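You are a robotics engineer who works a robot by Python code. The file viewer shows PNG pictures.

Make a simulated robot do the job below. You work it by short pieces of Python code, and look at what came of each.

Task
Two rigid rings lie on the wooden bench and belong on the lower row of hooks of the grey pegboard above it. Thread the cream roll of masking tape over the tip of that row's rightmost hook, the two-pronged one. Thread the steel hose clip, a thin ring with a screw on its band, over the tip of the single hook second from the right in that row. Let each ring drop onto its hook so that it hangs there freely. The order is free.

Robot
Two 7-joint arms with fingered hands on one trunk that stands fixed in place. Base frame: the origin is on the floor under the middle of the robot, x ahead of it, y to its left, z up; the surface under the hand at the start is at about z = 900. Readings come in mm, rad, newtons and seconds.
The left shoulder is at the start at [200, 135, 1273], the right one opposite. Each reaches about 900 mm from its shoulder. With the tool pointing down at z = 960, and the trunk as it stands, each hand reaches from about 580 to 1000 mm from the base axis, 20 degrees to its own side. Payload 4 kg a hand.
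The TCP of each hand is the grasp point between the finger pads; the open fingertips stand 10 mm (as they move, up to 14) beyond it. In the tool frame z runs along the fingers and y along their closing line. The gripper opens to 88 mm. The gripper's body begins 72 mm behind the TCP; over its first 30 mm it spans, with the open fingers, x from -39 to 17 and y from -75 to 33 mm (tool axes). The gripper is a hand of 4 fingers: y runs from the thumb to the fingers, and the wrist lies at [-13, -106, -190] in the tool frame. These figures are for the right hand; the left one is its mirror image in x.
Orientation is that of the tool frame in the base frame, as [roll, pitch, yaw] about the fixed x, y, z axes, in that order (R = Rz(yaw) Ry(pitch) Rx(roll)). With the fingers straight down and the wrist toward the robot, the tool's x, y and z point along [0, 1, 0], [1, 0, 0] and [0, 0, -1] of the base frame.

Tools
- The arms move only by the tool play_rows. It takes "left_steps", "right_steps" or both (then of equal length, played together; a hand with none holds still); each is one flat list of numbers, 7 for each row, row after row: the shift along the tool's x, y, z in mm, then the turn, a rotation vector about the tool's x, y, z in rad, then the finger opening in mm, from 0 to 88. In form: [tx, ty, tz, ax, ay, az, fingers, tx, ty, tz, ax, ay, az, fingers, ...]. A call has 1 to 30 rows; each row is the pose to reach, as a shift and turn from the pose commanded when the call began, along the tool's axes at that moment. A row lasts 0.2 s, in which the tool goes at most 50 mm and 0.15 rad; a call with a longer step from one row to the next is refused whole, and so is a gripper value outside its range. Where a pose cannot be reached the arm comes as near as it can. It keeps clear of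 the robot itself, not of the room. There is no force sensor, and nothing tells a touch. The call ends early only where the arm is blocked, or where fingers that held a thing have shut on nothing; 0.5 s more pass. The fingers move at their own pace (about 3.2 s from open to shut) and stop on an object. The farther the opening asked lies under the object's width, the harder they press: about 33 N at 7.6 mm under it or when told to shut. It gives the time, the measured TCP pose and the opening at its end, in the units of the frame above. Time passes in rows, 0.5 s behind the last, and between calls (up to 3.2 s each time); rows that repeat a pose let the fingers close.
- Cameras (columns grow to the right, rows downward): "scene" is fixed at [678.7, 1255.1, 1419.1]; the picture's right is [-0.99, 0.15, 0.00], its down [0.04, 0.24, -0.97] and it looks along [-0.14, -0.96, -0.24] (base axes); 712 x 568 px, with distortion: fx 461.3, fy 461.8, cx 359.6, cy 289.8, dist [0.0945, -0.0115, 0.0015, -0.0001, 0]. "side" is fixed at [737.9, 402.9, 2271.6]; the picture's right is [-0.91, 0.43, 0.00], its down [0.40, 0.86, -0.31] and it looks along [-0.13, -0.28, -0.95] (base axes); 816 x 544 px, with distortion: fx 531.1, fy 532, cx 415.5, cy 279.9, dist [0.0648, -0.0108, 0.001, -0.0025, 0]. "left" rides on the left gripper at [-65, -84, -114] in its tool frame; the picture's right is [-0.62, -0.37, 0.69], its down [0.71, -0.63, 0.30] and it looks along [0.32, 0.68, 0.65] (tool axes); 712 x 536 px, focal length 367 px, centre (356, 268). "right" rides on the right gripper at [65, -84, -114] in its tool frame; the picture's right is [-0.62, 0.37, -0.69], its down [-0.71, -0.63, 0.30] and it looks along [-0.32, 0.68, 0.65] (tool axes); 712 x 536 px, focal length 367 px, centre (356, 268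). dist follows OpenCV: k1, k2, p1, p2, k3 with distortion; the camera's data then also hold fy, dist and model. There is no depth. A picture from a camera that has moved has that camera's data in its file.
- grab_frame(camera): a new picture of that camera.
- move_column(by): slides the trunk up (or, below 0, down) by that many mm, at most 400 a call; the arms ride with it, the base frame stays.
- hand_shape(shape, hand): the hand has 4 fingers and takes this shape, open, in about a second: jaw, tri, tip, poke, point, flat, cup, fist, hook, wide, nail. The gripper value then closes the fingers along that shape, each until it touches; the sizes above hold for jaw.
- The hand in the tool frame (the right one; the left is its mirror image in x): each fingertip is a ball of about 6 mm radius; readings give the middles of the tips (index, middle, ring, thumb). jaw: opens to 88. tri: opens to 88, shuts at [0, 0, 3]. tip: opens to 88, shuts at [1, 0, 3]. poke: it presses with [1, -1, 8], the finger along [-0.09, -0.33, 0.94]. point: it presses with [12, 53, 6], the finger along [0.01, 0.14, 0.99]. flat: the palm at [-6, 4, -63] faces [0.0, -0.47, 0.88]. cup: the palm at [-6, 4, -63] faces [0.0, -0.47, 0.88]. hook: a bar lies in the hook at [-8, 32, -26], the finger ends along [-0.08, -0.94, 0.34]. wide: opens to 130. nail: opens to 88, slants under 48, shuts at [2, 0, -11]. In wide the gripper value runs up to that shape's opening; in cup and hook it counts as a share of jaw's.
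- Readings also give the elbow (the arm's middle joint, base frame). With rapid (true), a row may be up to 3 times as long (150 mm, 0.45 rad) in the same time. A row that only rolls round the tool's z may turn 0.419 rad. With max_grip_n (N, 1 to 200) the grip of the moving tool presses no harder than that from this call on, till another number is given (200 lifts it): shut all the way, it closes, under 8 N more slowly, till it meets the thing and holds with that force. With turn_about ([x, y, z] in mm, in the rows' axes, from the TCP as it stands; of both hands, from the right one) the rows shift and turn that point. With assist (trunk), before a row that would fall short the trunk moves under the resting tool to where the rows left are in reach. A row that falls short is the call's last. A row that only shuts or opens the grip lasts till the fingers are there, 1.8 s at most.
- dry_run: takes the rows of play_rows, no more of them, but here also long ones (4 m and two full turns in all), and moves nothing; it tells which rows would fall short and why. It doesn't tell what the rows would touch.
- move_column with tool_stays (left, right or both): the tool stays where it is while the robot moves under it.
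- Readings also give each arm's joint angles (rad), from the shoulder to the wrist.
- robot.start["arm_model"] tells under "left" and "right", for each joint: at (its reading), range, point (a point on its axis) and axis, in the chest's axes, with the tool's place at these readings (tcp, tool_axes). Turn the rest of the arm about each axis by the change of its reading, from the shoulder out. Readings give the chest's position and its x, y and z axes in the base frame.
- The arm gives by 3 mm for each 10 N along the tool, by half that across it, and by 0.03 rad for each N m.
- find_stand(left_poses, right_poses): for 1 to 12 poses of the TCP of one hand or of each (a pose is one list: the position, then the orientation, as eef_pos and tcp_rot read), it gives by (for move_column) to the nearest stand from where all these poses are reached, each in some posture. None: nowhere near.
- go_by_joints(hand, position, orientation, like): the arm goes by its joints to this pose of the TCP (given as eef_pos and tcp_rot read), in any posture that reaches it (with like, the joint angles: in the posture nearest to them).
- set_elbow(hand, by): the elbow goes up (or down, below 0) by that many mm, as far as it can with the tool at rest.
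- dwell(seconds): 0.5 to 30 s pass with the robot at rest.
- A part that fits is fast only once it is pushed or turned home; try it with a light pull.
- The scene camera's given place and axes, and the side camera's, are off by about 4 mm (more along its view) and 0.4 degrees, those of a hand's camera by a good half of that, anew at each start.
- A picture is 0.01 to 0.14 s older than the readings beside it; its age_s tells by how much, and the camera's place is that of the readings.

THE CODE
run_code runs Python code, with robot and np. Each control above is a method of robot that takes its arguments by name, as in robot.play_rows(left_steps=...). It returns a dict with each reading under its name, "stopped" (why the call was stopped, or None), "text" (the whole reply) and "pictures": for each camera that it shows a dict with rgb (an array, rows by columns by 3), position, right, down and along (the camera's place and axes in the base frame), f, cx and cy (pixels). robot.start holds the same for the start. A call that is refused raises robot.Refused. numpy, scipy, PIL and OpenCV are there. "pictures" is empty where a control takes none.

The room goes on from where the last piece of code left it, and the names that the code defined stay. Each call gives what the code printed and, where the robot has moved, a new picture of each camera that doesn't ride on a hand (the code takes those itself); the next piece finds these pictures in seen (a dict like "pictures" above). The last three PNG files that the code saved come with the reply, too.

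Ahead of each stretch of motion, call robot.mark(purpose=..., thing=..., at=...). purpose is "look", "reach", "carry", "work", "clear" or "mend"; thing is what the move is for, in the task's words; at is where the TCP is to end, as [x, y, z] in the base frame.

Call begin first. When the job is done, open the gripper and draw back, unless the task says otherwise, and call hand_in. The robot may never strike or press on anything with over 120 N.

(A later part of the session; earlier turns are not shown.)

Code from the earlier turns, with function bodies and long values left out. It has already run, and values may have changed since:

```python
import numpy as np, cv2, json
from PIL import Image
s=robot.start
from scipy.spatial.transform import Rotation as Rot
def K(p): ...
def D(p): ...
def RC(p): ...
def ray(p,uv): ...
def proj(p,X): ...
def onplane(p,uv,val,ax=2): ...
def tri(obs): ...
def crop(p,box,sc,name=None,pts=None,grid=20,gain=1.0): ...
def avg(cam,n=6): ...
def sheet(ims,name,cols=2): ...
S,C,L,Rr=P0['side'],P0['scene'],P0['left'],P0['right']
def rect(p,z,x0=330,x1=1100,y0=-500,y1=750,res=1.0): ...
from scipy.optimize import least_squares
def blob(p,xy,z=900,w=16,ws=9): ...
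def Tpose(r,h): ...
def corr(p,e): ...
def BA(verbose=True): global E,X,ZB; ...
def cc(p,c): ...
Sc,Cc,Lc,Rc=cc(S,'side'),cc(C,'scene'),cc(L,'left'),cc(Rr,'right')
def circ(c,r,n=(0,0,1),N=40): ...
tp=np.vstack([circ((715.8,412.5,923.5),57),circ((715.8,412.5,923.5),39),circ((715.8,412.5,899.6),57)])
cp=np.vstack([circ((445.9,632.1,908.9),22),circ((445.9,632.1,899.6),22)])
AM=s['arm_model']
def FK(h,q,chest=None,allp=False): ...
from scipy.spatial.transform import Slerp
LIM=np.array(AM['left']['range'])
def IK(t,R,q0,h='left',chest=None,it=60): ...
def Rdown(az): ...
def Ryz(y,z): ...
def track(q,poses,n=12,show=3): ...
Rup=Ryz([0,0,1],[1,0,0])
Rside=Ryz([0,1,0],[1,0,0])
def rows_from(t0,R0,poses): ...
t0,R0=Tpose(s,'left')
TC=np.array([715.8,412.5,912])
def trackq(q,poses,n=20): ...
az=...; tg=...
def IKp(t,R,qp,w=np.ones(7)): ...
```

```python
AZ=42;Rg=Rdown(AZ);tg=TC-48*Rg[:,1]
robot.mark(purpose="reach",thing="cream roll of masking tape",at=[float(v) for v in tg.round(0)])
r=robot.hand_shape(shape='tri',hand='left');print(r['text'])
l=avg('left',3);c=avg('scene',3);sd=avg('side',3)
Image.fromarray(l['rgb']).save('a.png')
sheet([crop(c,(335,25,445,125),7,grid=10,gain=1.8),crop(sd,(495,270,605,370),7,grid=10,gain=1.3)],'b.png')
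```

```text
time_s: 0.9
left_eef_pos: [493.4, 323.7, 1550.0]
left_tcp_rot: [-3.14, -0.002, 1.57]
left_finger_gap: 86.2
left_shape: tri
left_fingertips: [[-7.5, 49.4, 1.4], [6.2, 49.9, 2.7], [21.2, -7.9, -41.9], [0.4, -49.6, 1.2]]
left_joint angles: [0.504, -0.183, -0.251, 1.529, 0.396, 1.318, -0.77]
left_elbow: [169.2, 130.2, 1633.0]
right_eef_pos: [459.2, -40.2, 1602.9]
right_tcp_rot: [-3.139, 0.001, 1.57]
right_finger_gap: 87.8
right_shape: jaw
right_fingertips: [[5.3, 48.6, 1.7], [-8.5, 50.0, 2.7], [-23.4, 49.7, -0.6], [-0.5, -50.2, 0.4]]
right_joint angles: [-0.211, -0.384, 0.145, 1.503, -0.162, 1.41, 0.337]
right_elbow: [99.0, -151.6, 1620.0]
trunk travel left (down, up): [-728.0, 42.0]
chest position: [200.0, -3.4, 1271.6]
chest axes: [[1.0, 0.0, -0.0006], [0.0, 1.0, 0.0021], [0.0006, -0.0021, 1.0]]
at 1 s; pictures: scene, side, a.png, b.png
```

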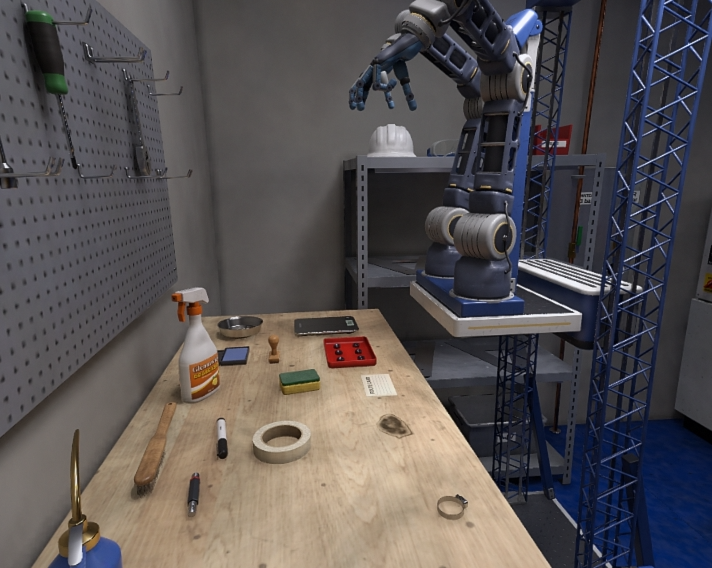

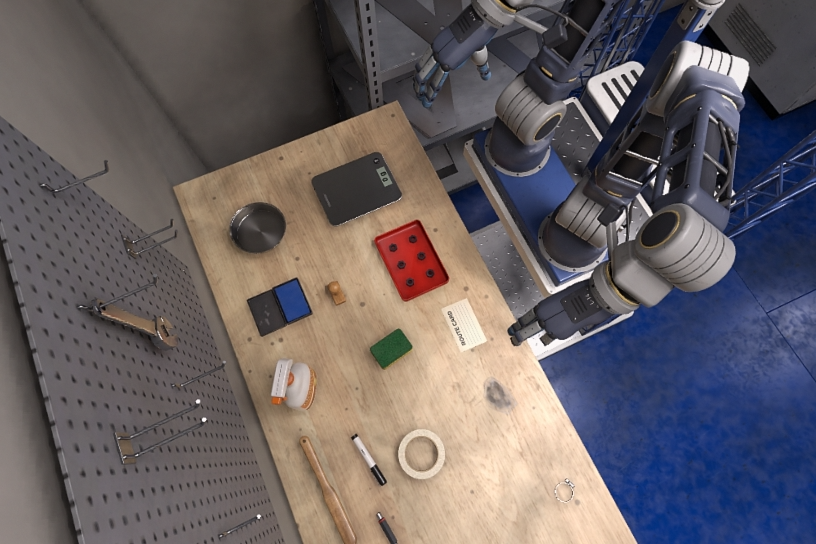

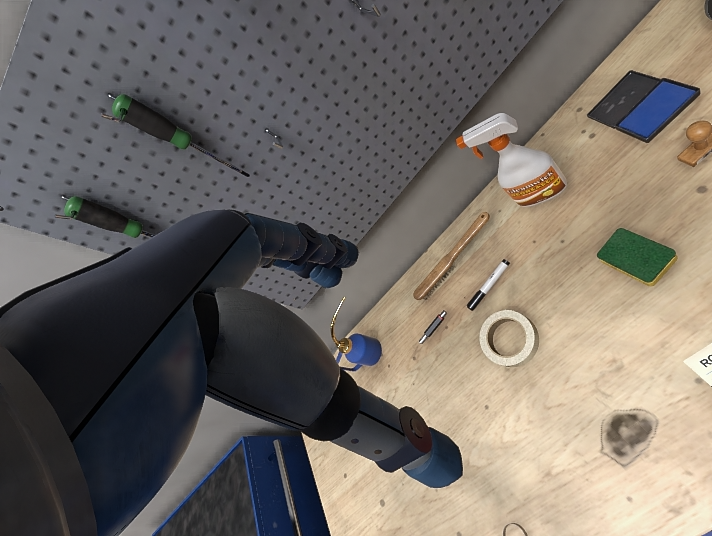

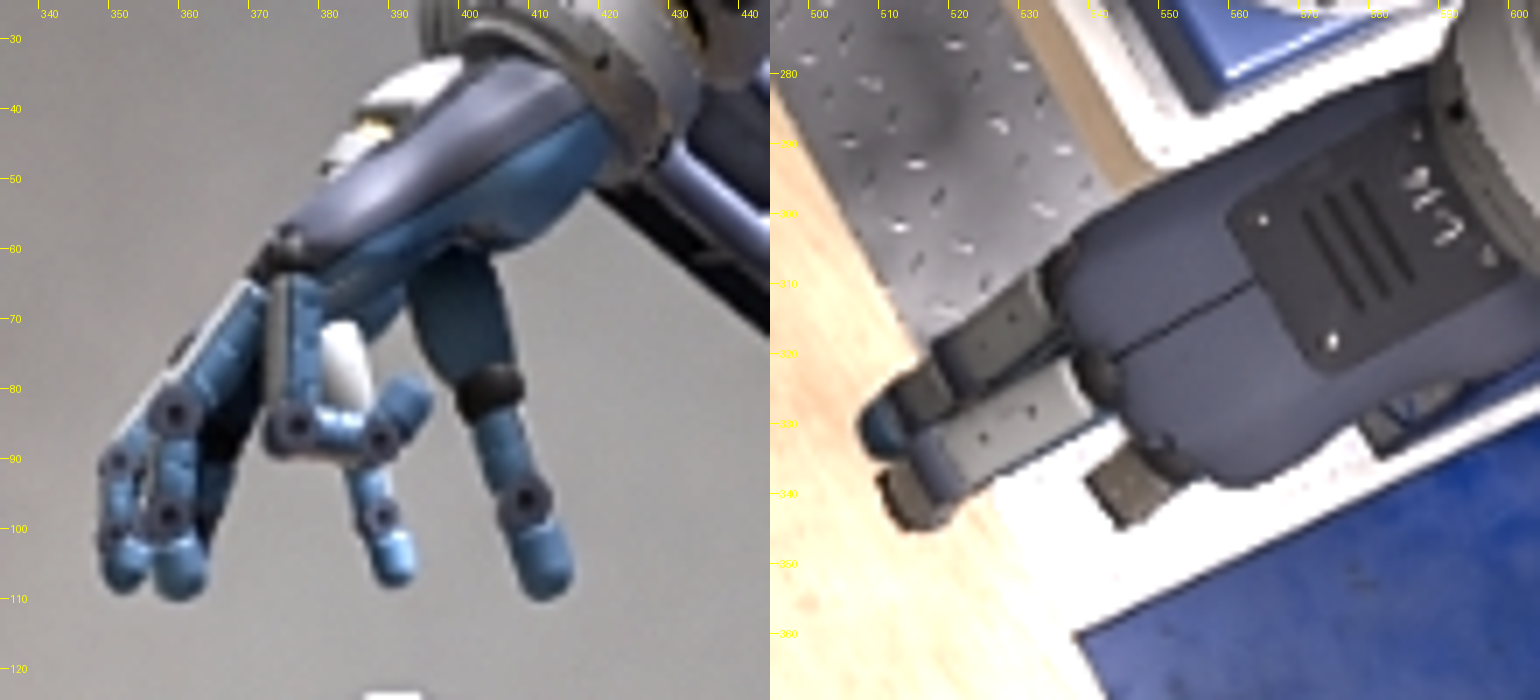

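```python
cmd={'t':np.array([493.2,323.7,1549.9]),'R':Rdown(0),'g':88.}
def prof(n,ramp=3):
    v=np.minimum(1,np.minimum((np.arange(n)+.7)/(ramp+.2),(n-np.arange(n)-.5)/(ramp+.5)));return np.cumsum(v)/v.sum()
def line(t1,R1,g1,n,ramp=3,start=None):
    t0,R0,g0=start or (cmd['t'],cmd['R'],cmd['g']);sl=Slerp([0,1],Rot.from_matrix([R0,R1]))
    return [(t0+(np.array(t1,float)-t0)*u,sl(min(u,1)).as_matrix(),g0+(g1-g0)*u) for u in prof(n,ramp)]
def chk(poses):
    p=[(cmd['t'],cmd['R'],0)]+list(poses)
    return max(np.linalg.norm(a[0]-b[0]) for a,b in zip(p,p[1:])),max(Rot.from_matrix(a[1].T@b[1]).magnitude() for a,b in zip(p,p[1:])),len(poses)
def show(r):
    t,R=Tpose(r,'left')
    print('stopped',r['stopped'],'t',r['time_s'],'pos',t,'err',(t-cmd['t']).round(1),'roterr',Rot.from_matrix(R@cmd['R'].T).as_rotvec().round(3),'gap',r['left_finger_gap'])
    print(' tips',r['left_fingertips'],'\n q',r['left_joint angles'],'elbow',r['left_elbow'],'chest',r['chest position'])
def play(poses,**kw):
    global r
    r=robot.play_rows(left_steps=rows_from(cmd['t'],cmd['R'],poses),**kw)
    cmd['t'],cmd['R'],cmd['g']=np.array(poses[-1][0],float),poses[-1][1],poses[-1][2]
    show(r)
    if r['stopped']: print(r['text'])
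    return r
def dry(poses): print(chk(poses),robot.dry_run(left_steps=rows_from(cmd['t'],cmd['R'],poses))['text'])
ps=line(tg+[0,0,75],Rg,42,17)
dry(ps)
play(ps)
print(r['text'])
l1=avg('left',3);c1=avg('scene',3);s1=avg('side',3);r1=r
tp=np.vstack([circ((715.8,412.5,923.5),56.5),circ((715.8,412.5,923.5),39.7),circ((715.8,412.5,899.6),56.5)])
crop(l1,(0,0,712,536),2,'a.png',pts=proj(cc(l1,'left'),tp),grid=50)
```

```text
(np.float64(42.928788069441595), 0.05281459505552494, 17) every row is in reach
left fingertips at the last pose, as now bent (base frame): [[721.0, 410.0, 985.0], [713.0, 421.0, 984.0], [661.0, 393.0, 1029.0], [643.0, 349.0, 986.0]]
stopped None t 5.4 pos [679.4 381.3 986.9] err [-0.7  0.9 -0.1] roterr [ 0.     0.004 -0.002] gap 42.4
 tips [[-6.5, 27.0, 3.2], [6.7, 27.4, 4.1], [21.4, -6.7, -46.2], [-0.1, -27.7, 1.5]] 
 q [0.679, 0.916, 0.293, 1.951, 0.754, -0.489, -0.648] elbow [447.4, 321.0, 1464.0] chest [202.0, -3.2, 1271.8]
time_s: 5.4
left_eef_pos: [679.4, 381.3, 986.9]
left_tcp_rot: [-3.139, -0.003, 2.302]
left_finger_gap: 42.4
left_shape: tri
left_fingertips: [[-6.5, 27.0, 3.2], [6.7, 27.4, 4.1], [21.4, -6.7, -46.2], [-0.1, -27.7, 1.5]]
left_joint angles: [0.679, 0.916, 0.293, 1.951, 0.754, -0.489, -0.648]
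left_elbow: [447.4, 321.0, 1464.0]
right_eef_pos: [459.8, -41.2, 1601.9]
right_tcp_rot: [-3.139, 0.001, 1.57]
right_finger_gap: 87.8
right_shape: jaw
right_fingertips: [[5.3, 48.6, 1.7], [-8.5, 50.0, 2.7], [-23.4, 49.7, -0.6], [-0.5, -50.2, 0.4]]
right_joint angles: [-0.211, -0.384, 0.145, 1.503, -0.162, 1.41, 0.339]
right_elbow: [99.0, -151.6, 1620.0]
left joints allow a turn about the tool's z of: [3.84, -5.76]
trunk travel left (down, up): [-728.0, 42.0]
chest position: [202.0, -3.2, 1271.8]
chest axes: [[1.0, 0.0, -0.0008], [0.0, 1.0, 0.0019], [0.0008, -0.0019, 1.0]]
at 5 s; pictures: scene, side, a.png
```

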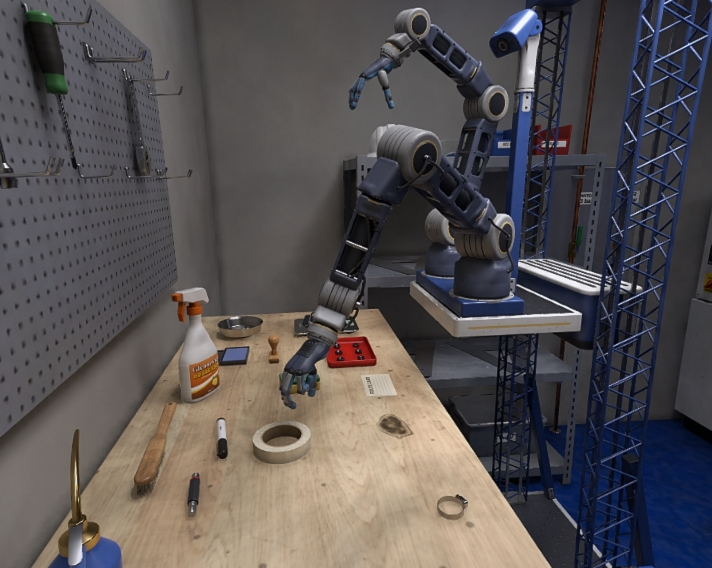

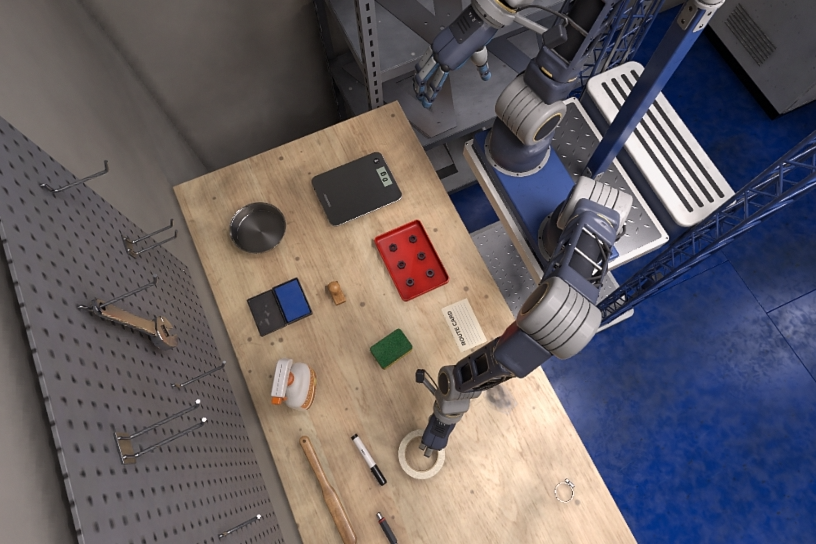

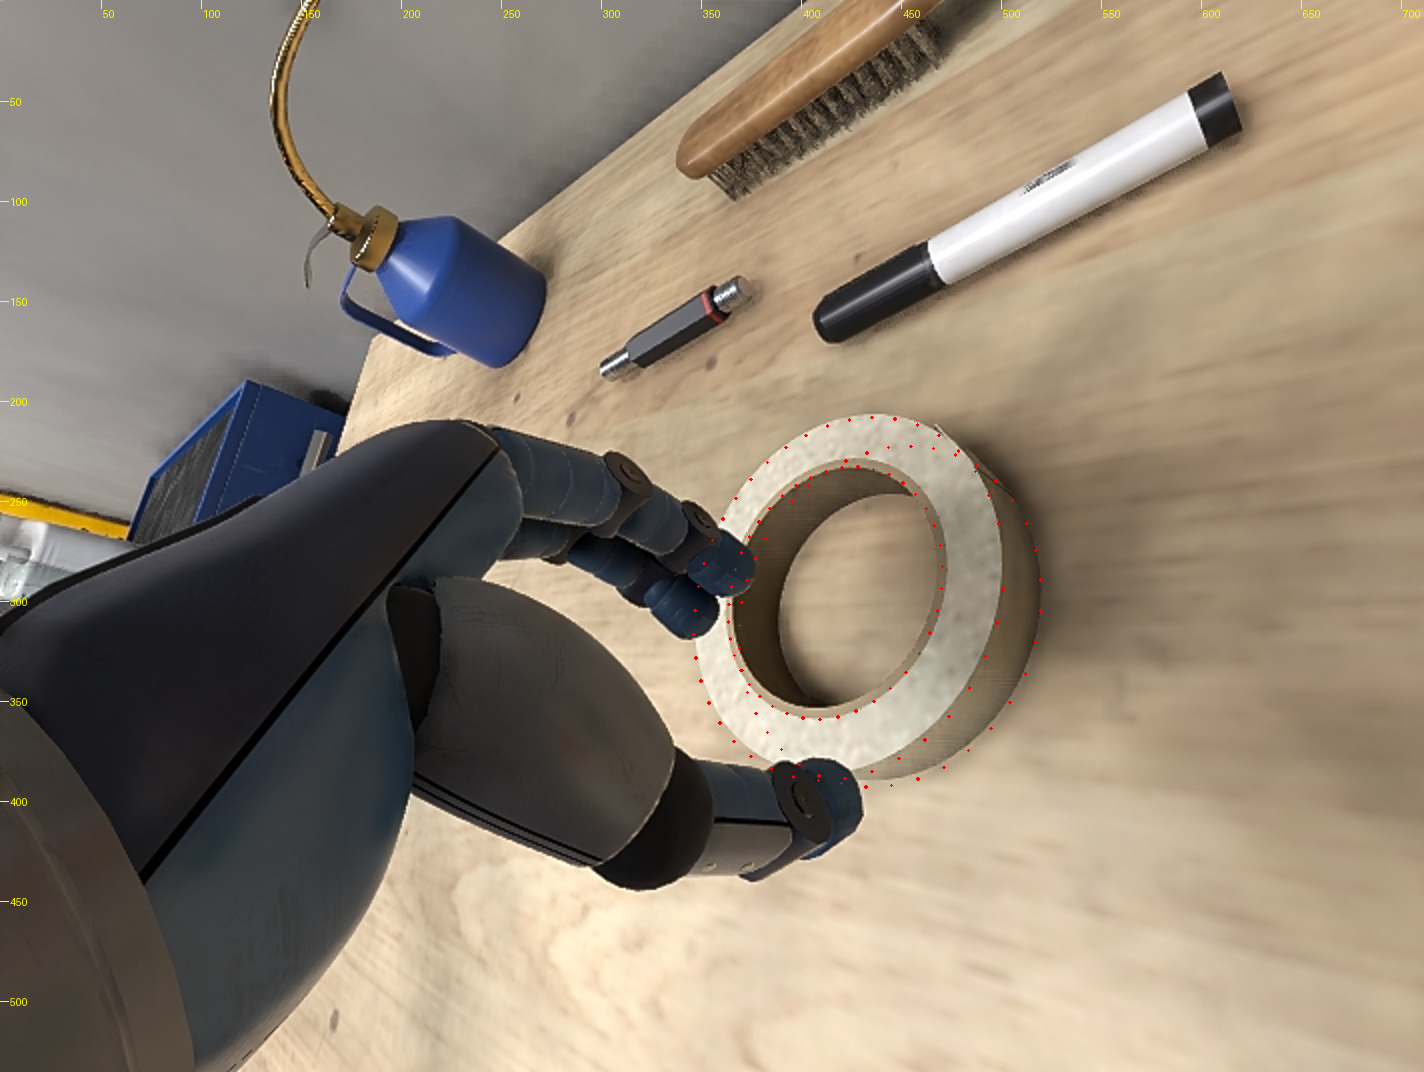

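```python
L1=cc(l1,'left')
def fitc(P):
    o=least_squares(lambda v:np.linalg.norm(P[:,:2]-v[:2],axis=1)-v[2],np.r_[P[:,:2].mean(0),40]);return o.x.round(1),o.fun.round(1)
out=np.array([onplane(L1,(u/2-.5,v/2-.5),923.5) for u,v in [(875,413),(1002,560),(694,625),(790,442),(960,702),(735,738),(966,460)]])
inn=np.array([onplane(L1,(u/2-.5,v/2-.5),923.5) for u,v in [(856,467),(939,562),(733,612),(818,707),(770,512),(905,661)]])
print(fitc(out),fitc(inn))
ctr=(fitc(out)[0][:2]+fitc(inn)[0][:2])/2
assert np.linalg.norm(ctr-TC[:2])<4
tg=np.r_[ctr,913]-46.8*Rg[:,1]
ps=line(tg,Rg,36,6,ramp=2)
play(ps)
play([(tg,Rg,0)]*2,max_grip_n=25)
l2=avg('left',3);c2=avg('scene',3)
tp=np.vstack([circ((*ctr,923.5),56),circ((*ctr,923.5),38),circ((*ctr,899.6),56)])
crop(l2,(0,0,712,536),2,'a.png',pts=proj(cc(l2,'left'),tp),grid=50)
crop(c2,(230,360,350,480),8,'b.png',pts=proj(Cc,tp),grid=50,gain=1.3)
```

```text
(array([716.8, 412.7,  56.5]), array([ 0.5, -0.3, -0. ,  0. ,  0.7, -0.3, -0.7])) (array([717.4, 412.1,  38. ]), array([ 0.1,  0.1,  0.4, -0.2, -0.3,  0. ]))
stopped None t 7.1 pos [685.9 385.1 934.1] err [ 3.6  4.  21.1] roterr [-0.01   0.005  0.   ] gap 38.2
 tips [[-6.7, 25.2, 3.7], [8.5, 21.2, 2.2], [21.4, -6.7, -46.2], [1.0, -26.7, 2.6]] 
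 q [0.696, 1.072, 0.312, 1.855, 0.684, -0.531, -0.625] elbow [463.0, 339.9, 1414.1] chest [199.4, -3.0, 1272.7]
stopped stopped in row 2 (left hand): the held thing left the tool; the commanded pose is now the measured one t 9.7 pos [686.6 383.6 930.6] err [ 4.3  2.5 17.6] roterr [ 0.013 -0.005 -0.002] gap 4.3
 tips [[-6.2, -3.2, 0.4], [8.4, 2.5, -2.1], [20.4, -4.9, -54.4], [1.6, 0.7, -3.2]] 
 q [0.691, 1.082, 0.316, 1.864, 0.661, -0.572, -0.606] elbow [465.5, 339.5, 1412.9] chest [200.9, -2.5, 1272.3]
time_s: 9.7
left_eef_pos: [686.6, 383.6, 930.6]
left_tcp_rot: [3.129, -0.006, 2.302]
left_finger_gap: 4.3
left_shape: tri
left_fingertips: [[-6.2, -3.2, 0.4], [8.4, 2.5, -2.1], [20.4, -4.9, -54.4], [1.6, 0.7, -3.2]]
left_joint angles: [0.691, 1.082, 0.316, 1.864, 0.661, -0.572, -0.606]
left_elbow: [465.5, 339.5, 1412.9]
right_eef_pos: [458.8, -39.8, 1603.2]
right_tcp_rot: [-3.139, 0.001, 1.57]
right_finger_gap: 87.8
right_shape: jaw
right_fingertips: [[5.3, 48.6, 1.7], [-8.5, 50.0, 2.7], [-23.4, 49.7, -0.6], [-0.5, -50.2, 0.4]]
right_joint angles: [-0.211, -0.382, 0.147, 1.497, -0.162, 1.415, 0.339]
right_elbow: [101.5, -151.3, 1619.7]
left joints allow a turn about the tool's z of: [3.665, -5.76]
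trunk travel left (down, up): [-727.0, 43.0]
chest position: [200.9, -2.5, 1272.3]
chest axes: [[1.0, 0.0001, -0.0007], [-0.0001, 1.0, 0.002], [0.0007, -0.002, 1.0]]
stopped in row 2 (left hand): the held thing left the tool; the commanded pose is now the measured one
at 10 s; pictures: scene, side, a.png, b.png
```

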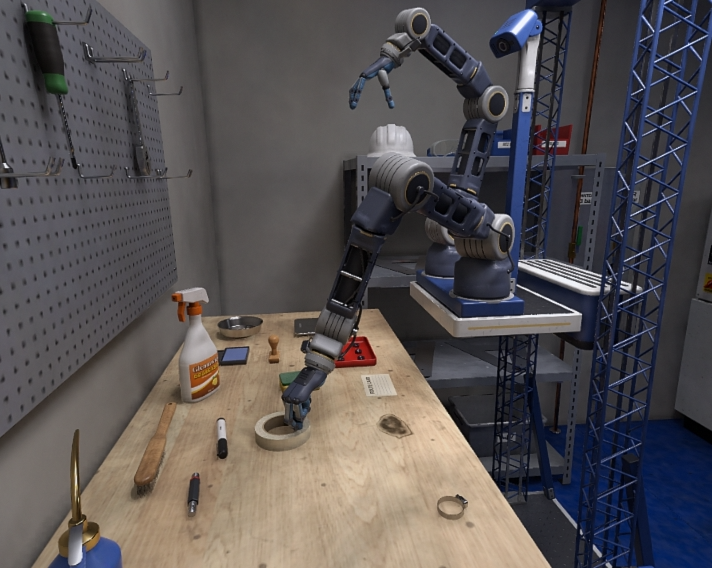

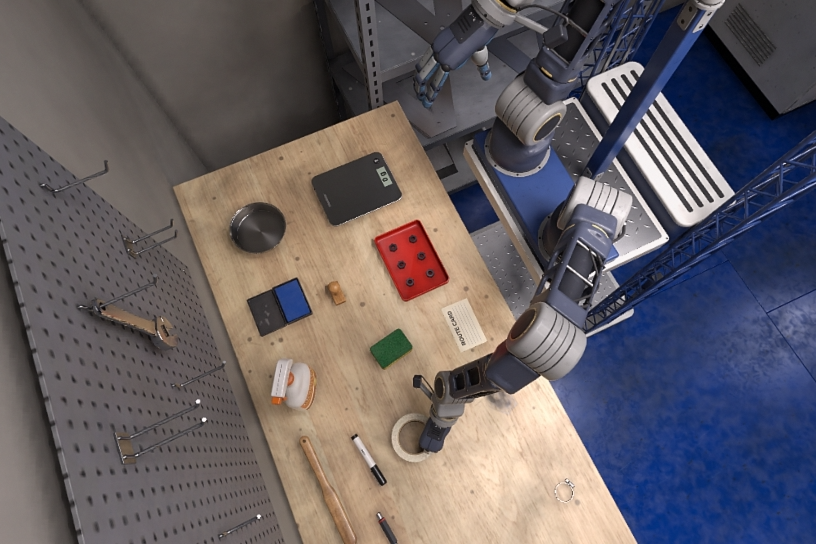

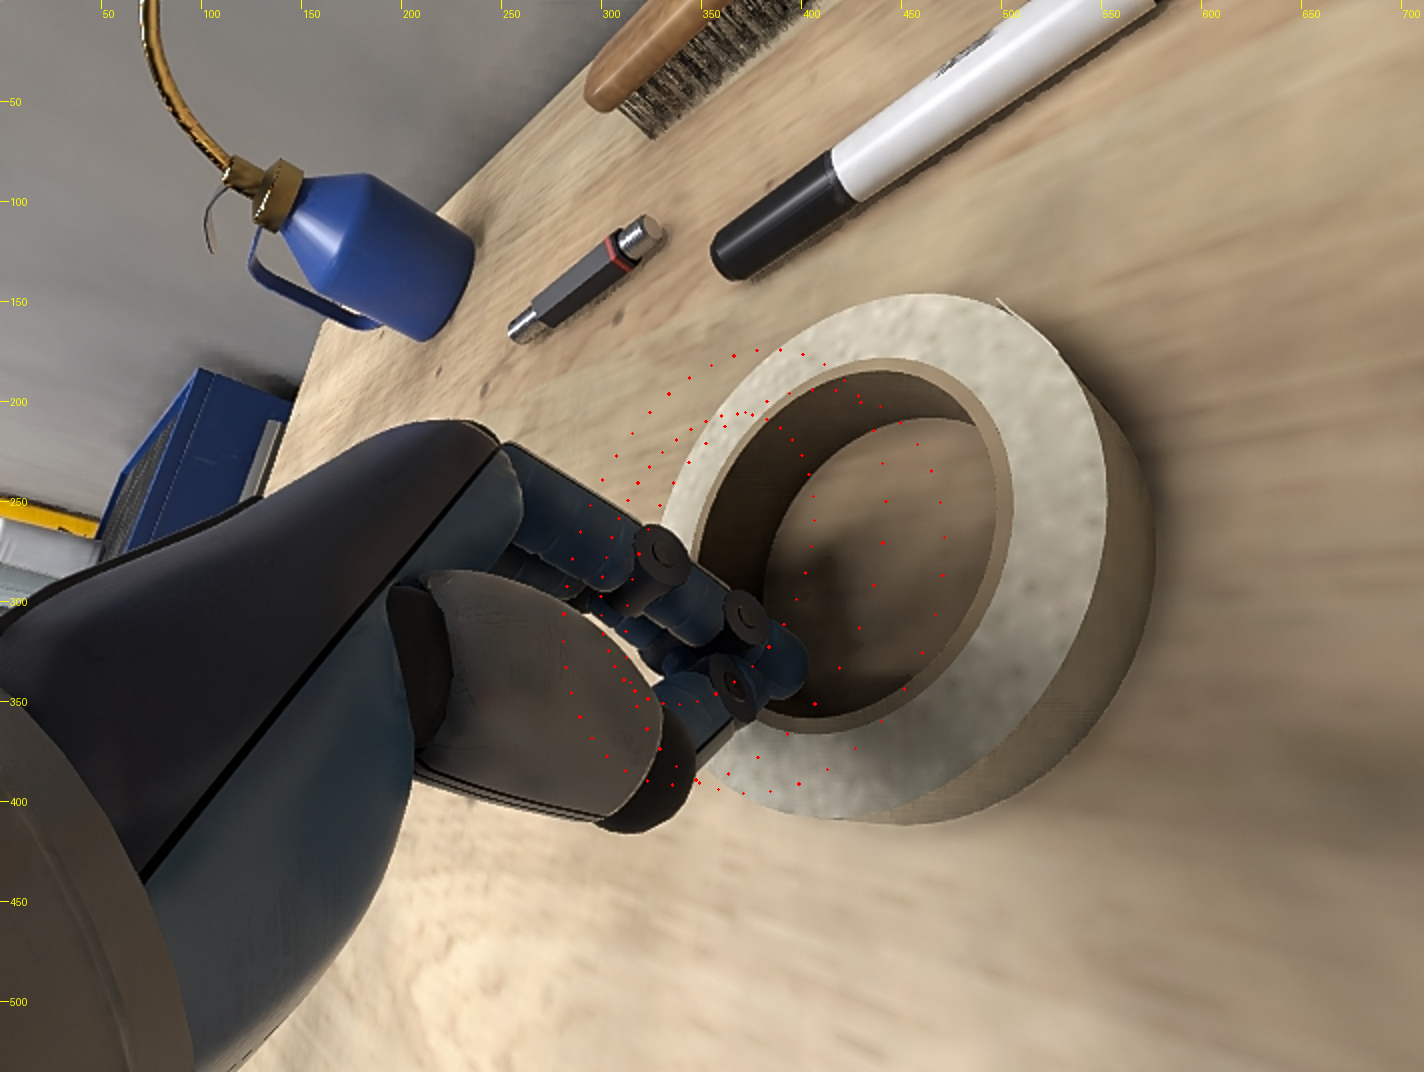

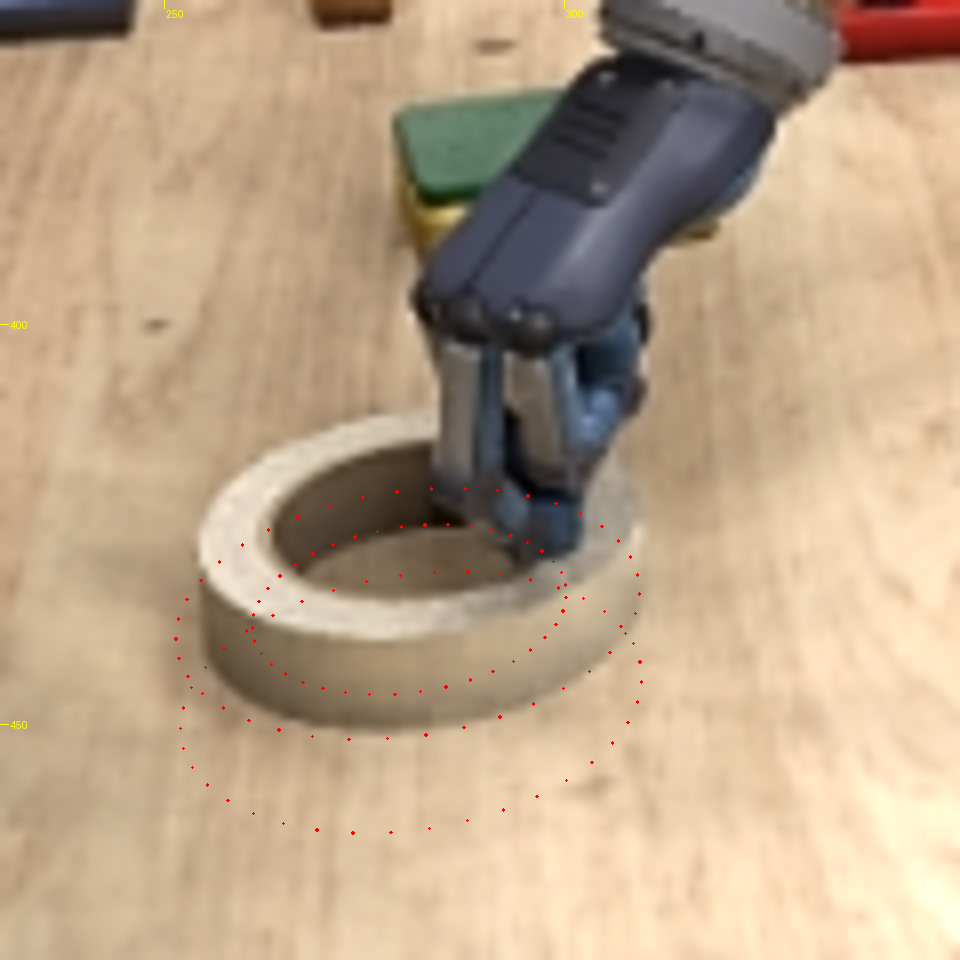

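```python
def resync(r):
    cmd['t'],cmd['R']=Tpose(r,'left')
resync(r)
L2=cc(l2,'left')
out=np.array([onplane(L2,(u/2-.5,v/2-.5),923.5) for u,v in [(925,293),(1107,500),(661,520),(775,352),(830,818),(1030,714),(715,785)]])
inn=np.array([onplane(L2,(u/2-.5,v/2-.5),923.5) for u,v in [(882,371),(997,510),(699,555),(810,717),(770,422),(940,654)]])
print(fitc(out),fitc(inn))
ctr=(fitc(out)[0][:2]+fitc(inn)[0][:2])/2
l2=avg('left',3);c2=avg('scene',3);s2=avg('side',3)
def tpts(ctr): return np.vstack([circ((*ctr,923.5),56.3),circ((*ctr,923.5),38),circ((*ctr,899.6),56.3)])
tp=tpts(ctr)
crop(l2,(0,0,712,536),2,'a.png',pts=proj(cc(l2,'left'),tp),grid=50)
sheet([crop(c2,(230,380,330,480),7,pts=proj(Cc,tp),grid=50),crop(s2,(370,390,470,490),7,pts=proj(Sc,tp),grid=50)],'b.png')
Image.fromarray(np.clip(np.abs(s2['rgb'].astype(int)-S['rgb'])*3,0,255).astype(np.uint8)).save('c.png')
```

```text
(array([716.3, 372.3,  57. ]), array([ 0.3,  0. , -0.1, -0.2, -0.7,  0.1,  0.6])) (array([716.5, 371.7,  38.3]), array([ 0.1,  0. ,  0.3, -0.3, -0.3,  0.1]))
at 10 s; pictures: a.png, b.png, c.png
```

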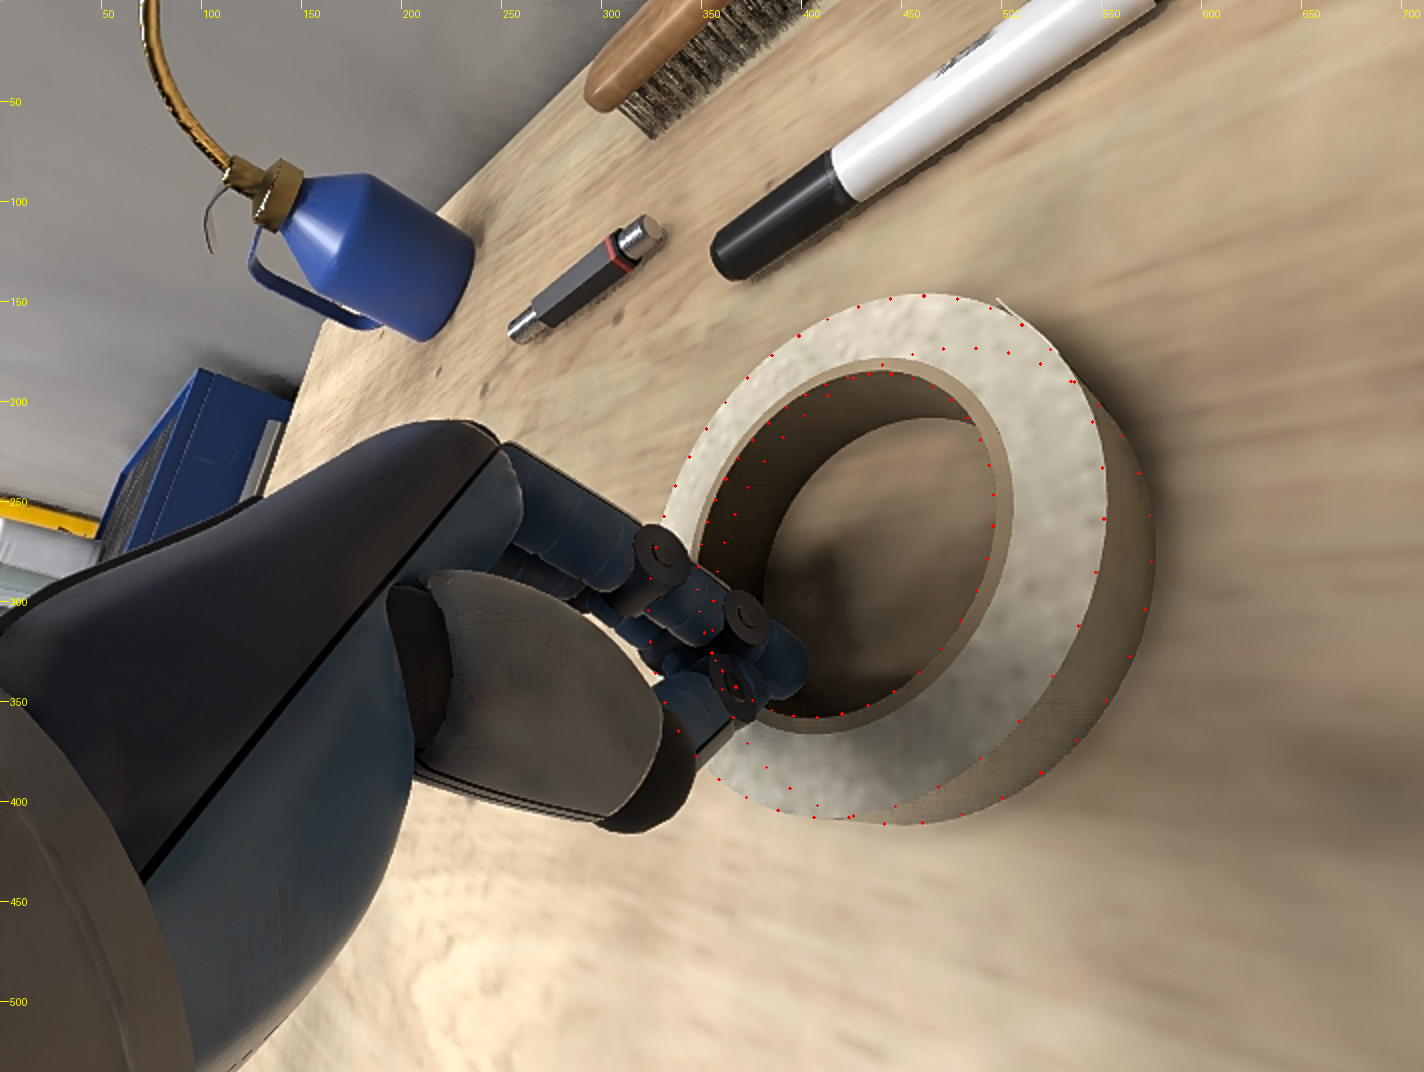

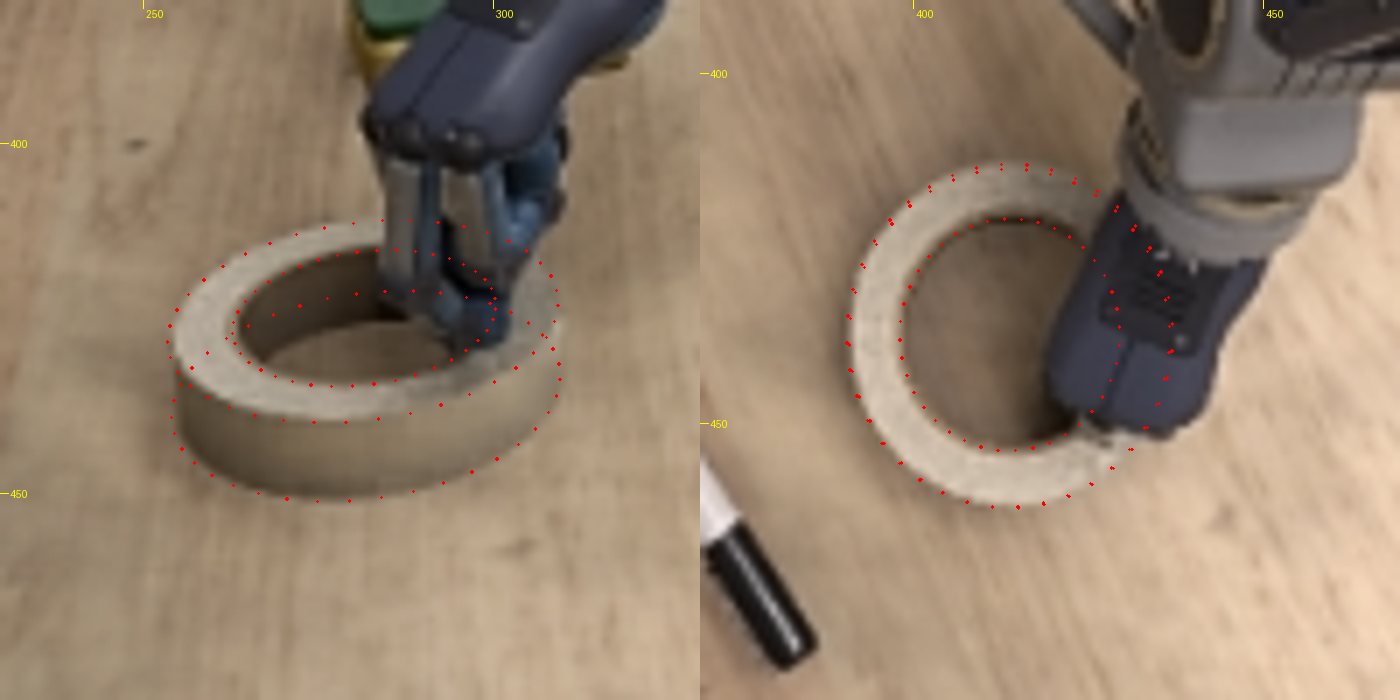

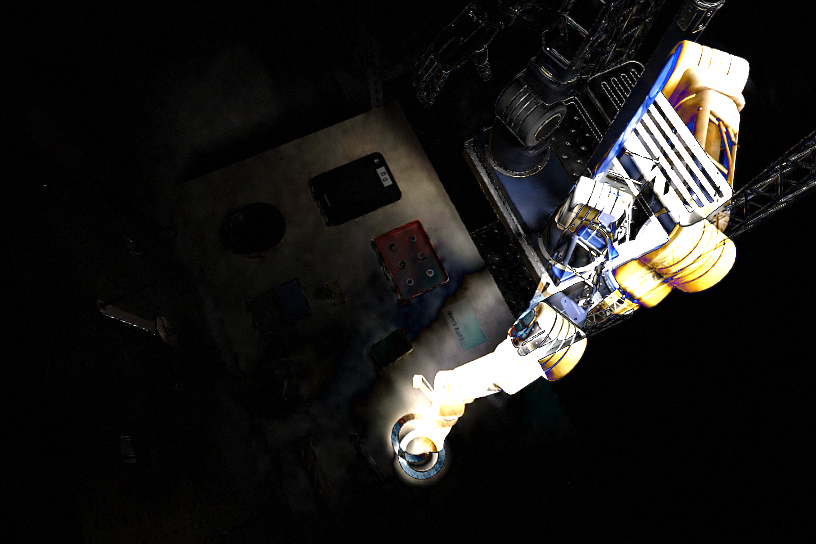

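```python
tg=np.r_[ctr,913]-46.8*Rg[:,1]
robot.mark(purpose="mend",thing="cream roll of masking tape",at=[float(v) for v in tg.round(0)])
a=cmd['t'].copy();Ra=cmd['R']
ps=[(a+[0,0,8],Ra,4),(a+[0,-1,17],Ra,10)]
ps+=[(t,R,42) for t,R,g in line(tg+[0,0,38],Rg,42,6,ramp=1,start=ps[-1])]
print(chk(ps));play(ps)
l3=avg('left',3)
crop(l3,(0,0,712,536),2,'a.png',pts=proj(cc(l3,'left'),tpts(ctr)),grid=50)
```

```text
(np.float64(9.055385138137417), 0.002862518138907893, 8)
stopped None t 11.8 pos [681.2 339.8 947.8] err [-0.4 -0.9 -3.2] roterr [-0.006  0.002 -0.002] gap 42.0
 tips [[-7.5, 27.3, 5.0], [7.6, 27.5, 4.4], [20.8, -6.7, -45.8], [0.0, -28.3, 2.9]] 
 q [0.642, 1.023, 0.346, 1.962, 0.723, -0.616, -0.583] elbow [467.8, 317.3, 1429.6] chest [201.0, -2.5, 1272.7]
at 12 s; pictures: scene, side, a.png
```

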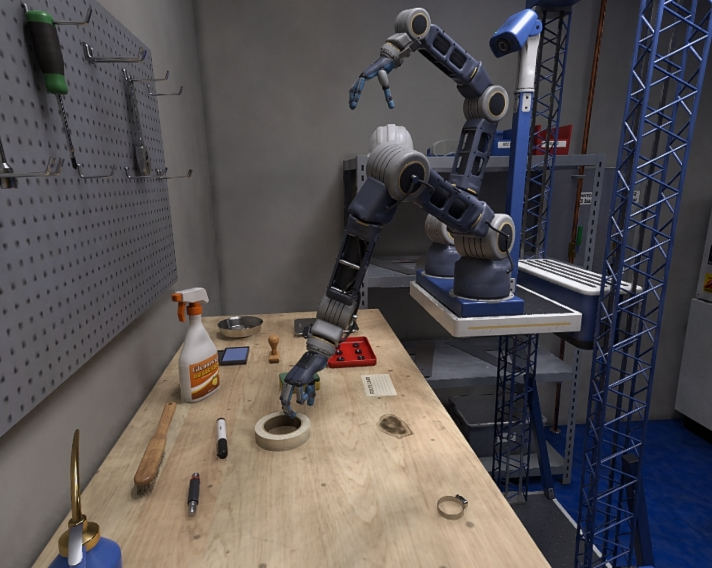

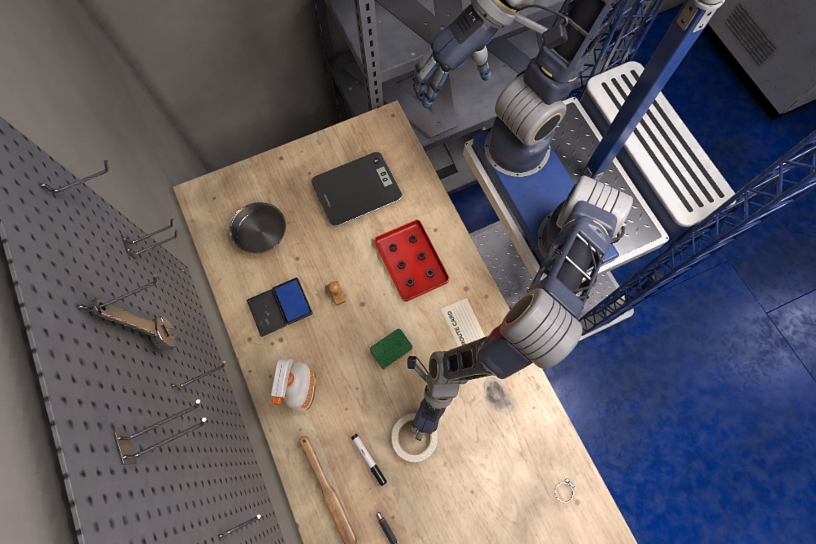

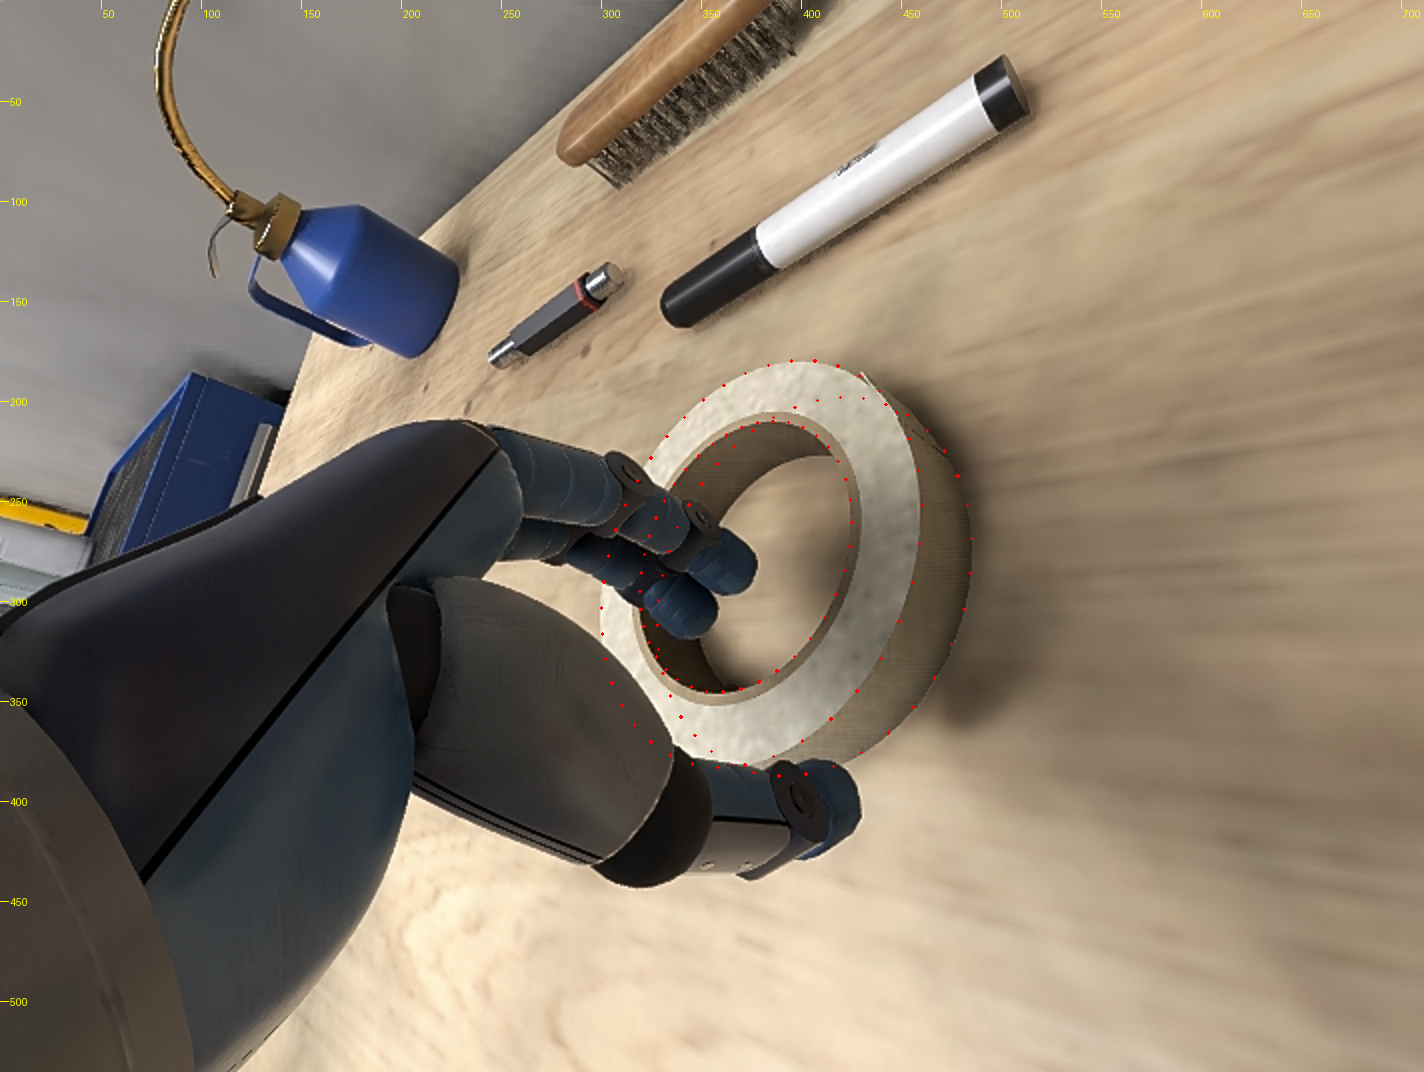

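```python
resync(r)
tg=np.r_[ctr,913.5]-46.8*Rg[:,1]
robot.mark(purpose="reach",thing="cream roll of masking tape",at=[float(v) for v in tg.round(0)])
play(line(tg,Rg,42,5,ramp=1))
if np.linalg.norm(np.array(r['left_eef_pos'])-tg)<2.5 and not r['stopped']:
    play([(tg,Rg,0)],max_grip_n=25)
l4=avg('left',3);c4=avg('scene',3);r4=r
crop(l4,(0,0,712,536),2,'a.png',pts=proj(cc(l4,'left'),tpts(ctr)),grid=50)
crop(c4,(230,360,350,480),8,'b.png',pts=proj(Cc,tpts(ctr)),grid=50,gain=1.3)
```

```text
stopped None t 13.0 pos [681.  341.9 911.8] err [-0.6  1.2 -1.7] roterr [ 0.003  0.002 -0.002] gap 42.0
 tips [[-7.5, 27.3, 5.0], [7.6, 27.5, 4.4], [20.8, -6.7, -45.8], [0.0, -28.3, 2.9]] 
 q [0.635, 1.115, 0.337, 1.918, 0.667, -0.661, -0.546] elbow [481.9, 327.1, 1402.3] chest [201.1, -2.5, 1272.7]
stopped None t 14.9 pos [681.  341.6 911.7] err [-0.6  0.9 -1.8] roterr [ 0.003  0.002 -0.002] gap 7.0
 tips [[-5.3, 7.6, 3.2], [6.7, 8.9, 2.6], [20.8, -5.2, -50.0], [0.1, -14.0, 1.4]] 
 q [0.635, 1.115, 0.337, 1.918, 0.665, -0.661, -0.546] elbow [477.9, 327.2, 1399.4] chest [201.1, -2.5, 1272.7]
at 15 s; pictures: scene, side, a.png, b.png
```

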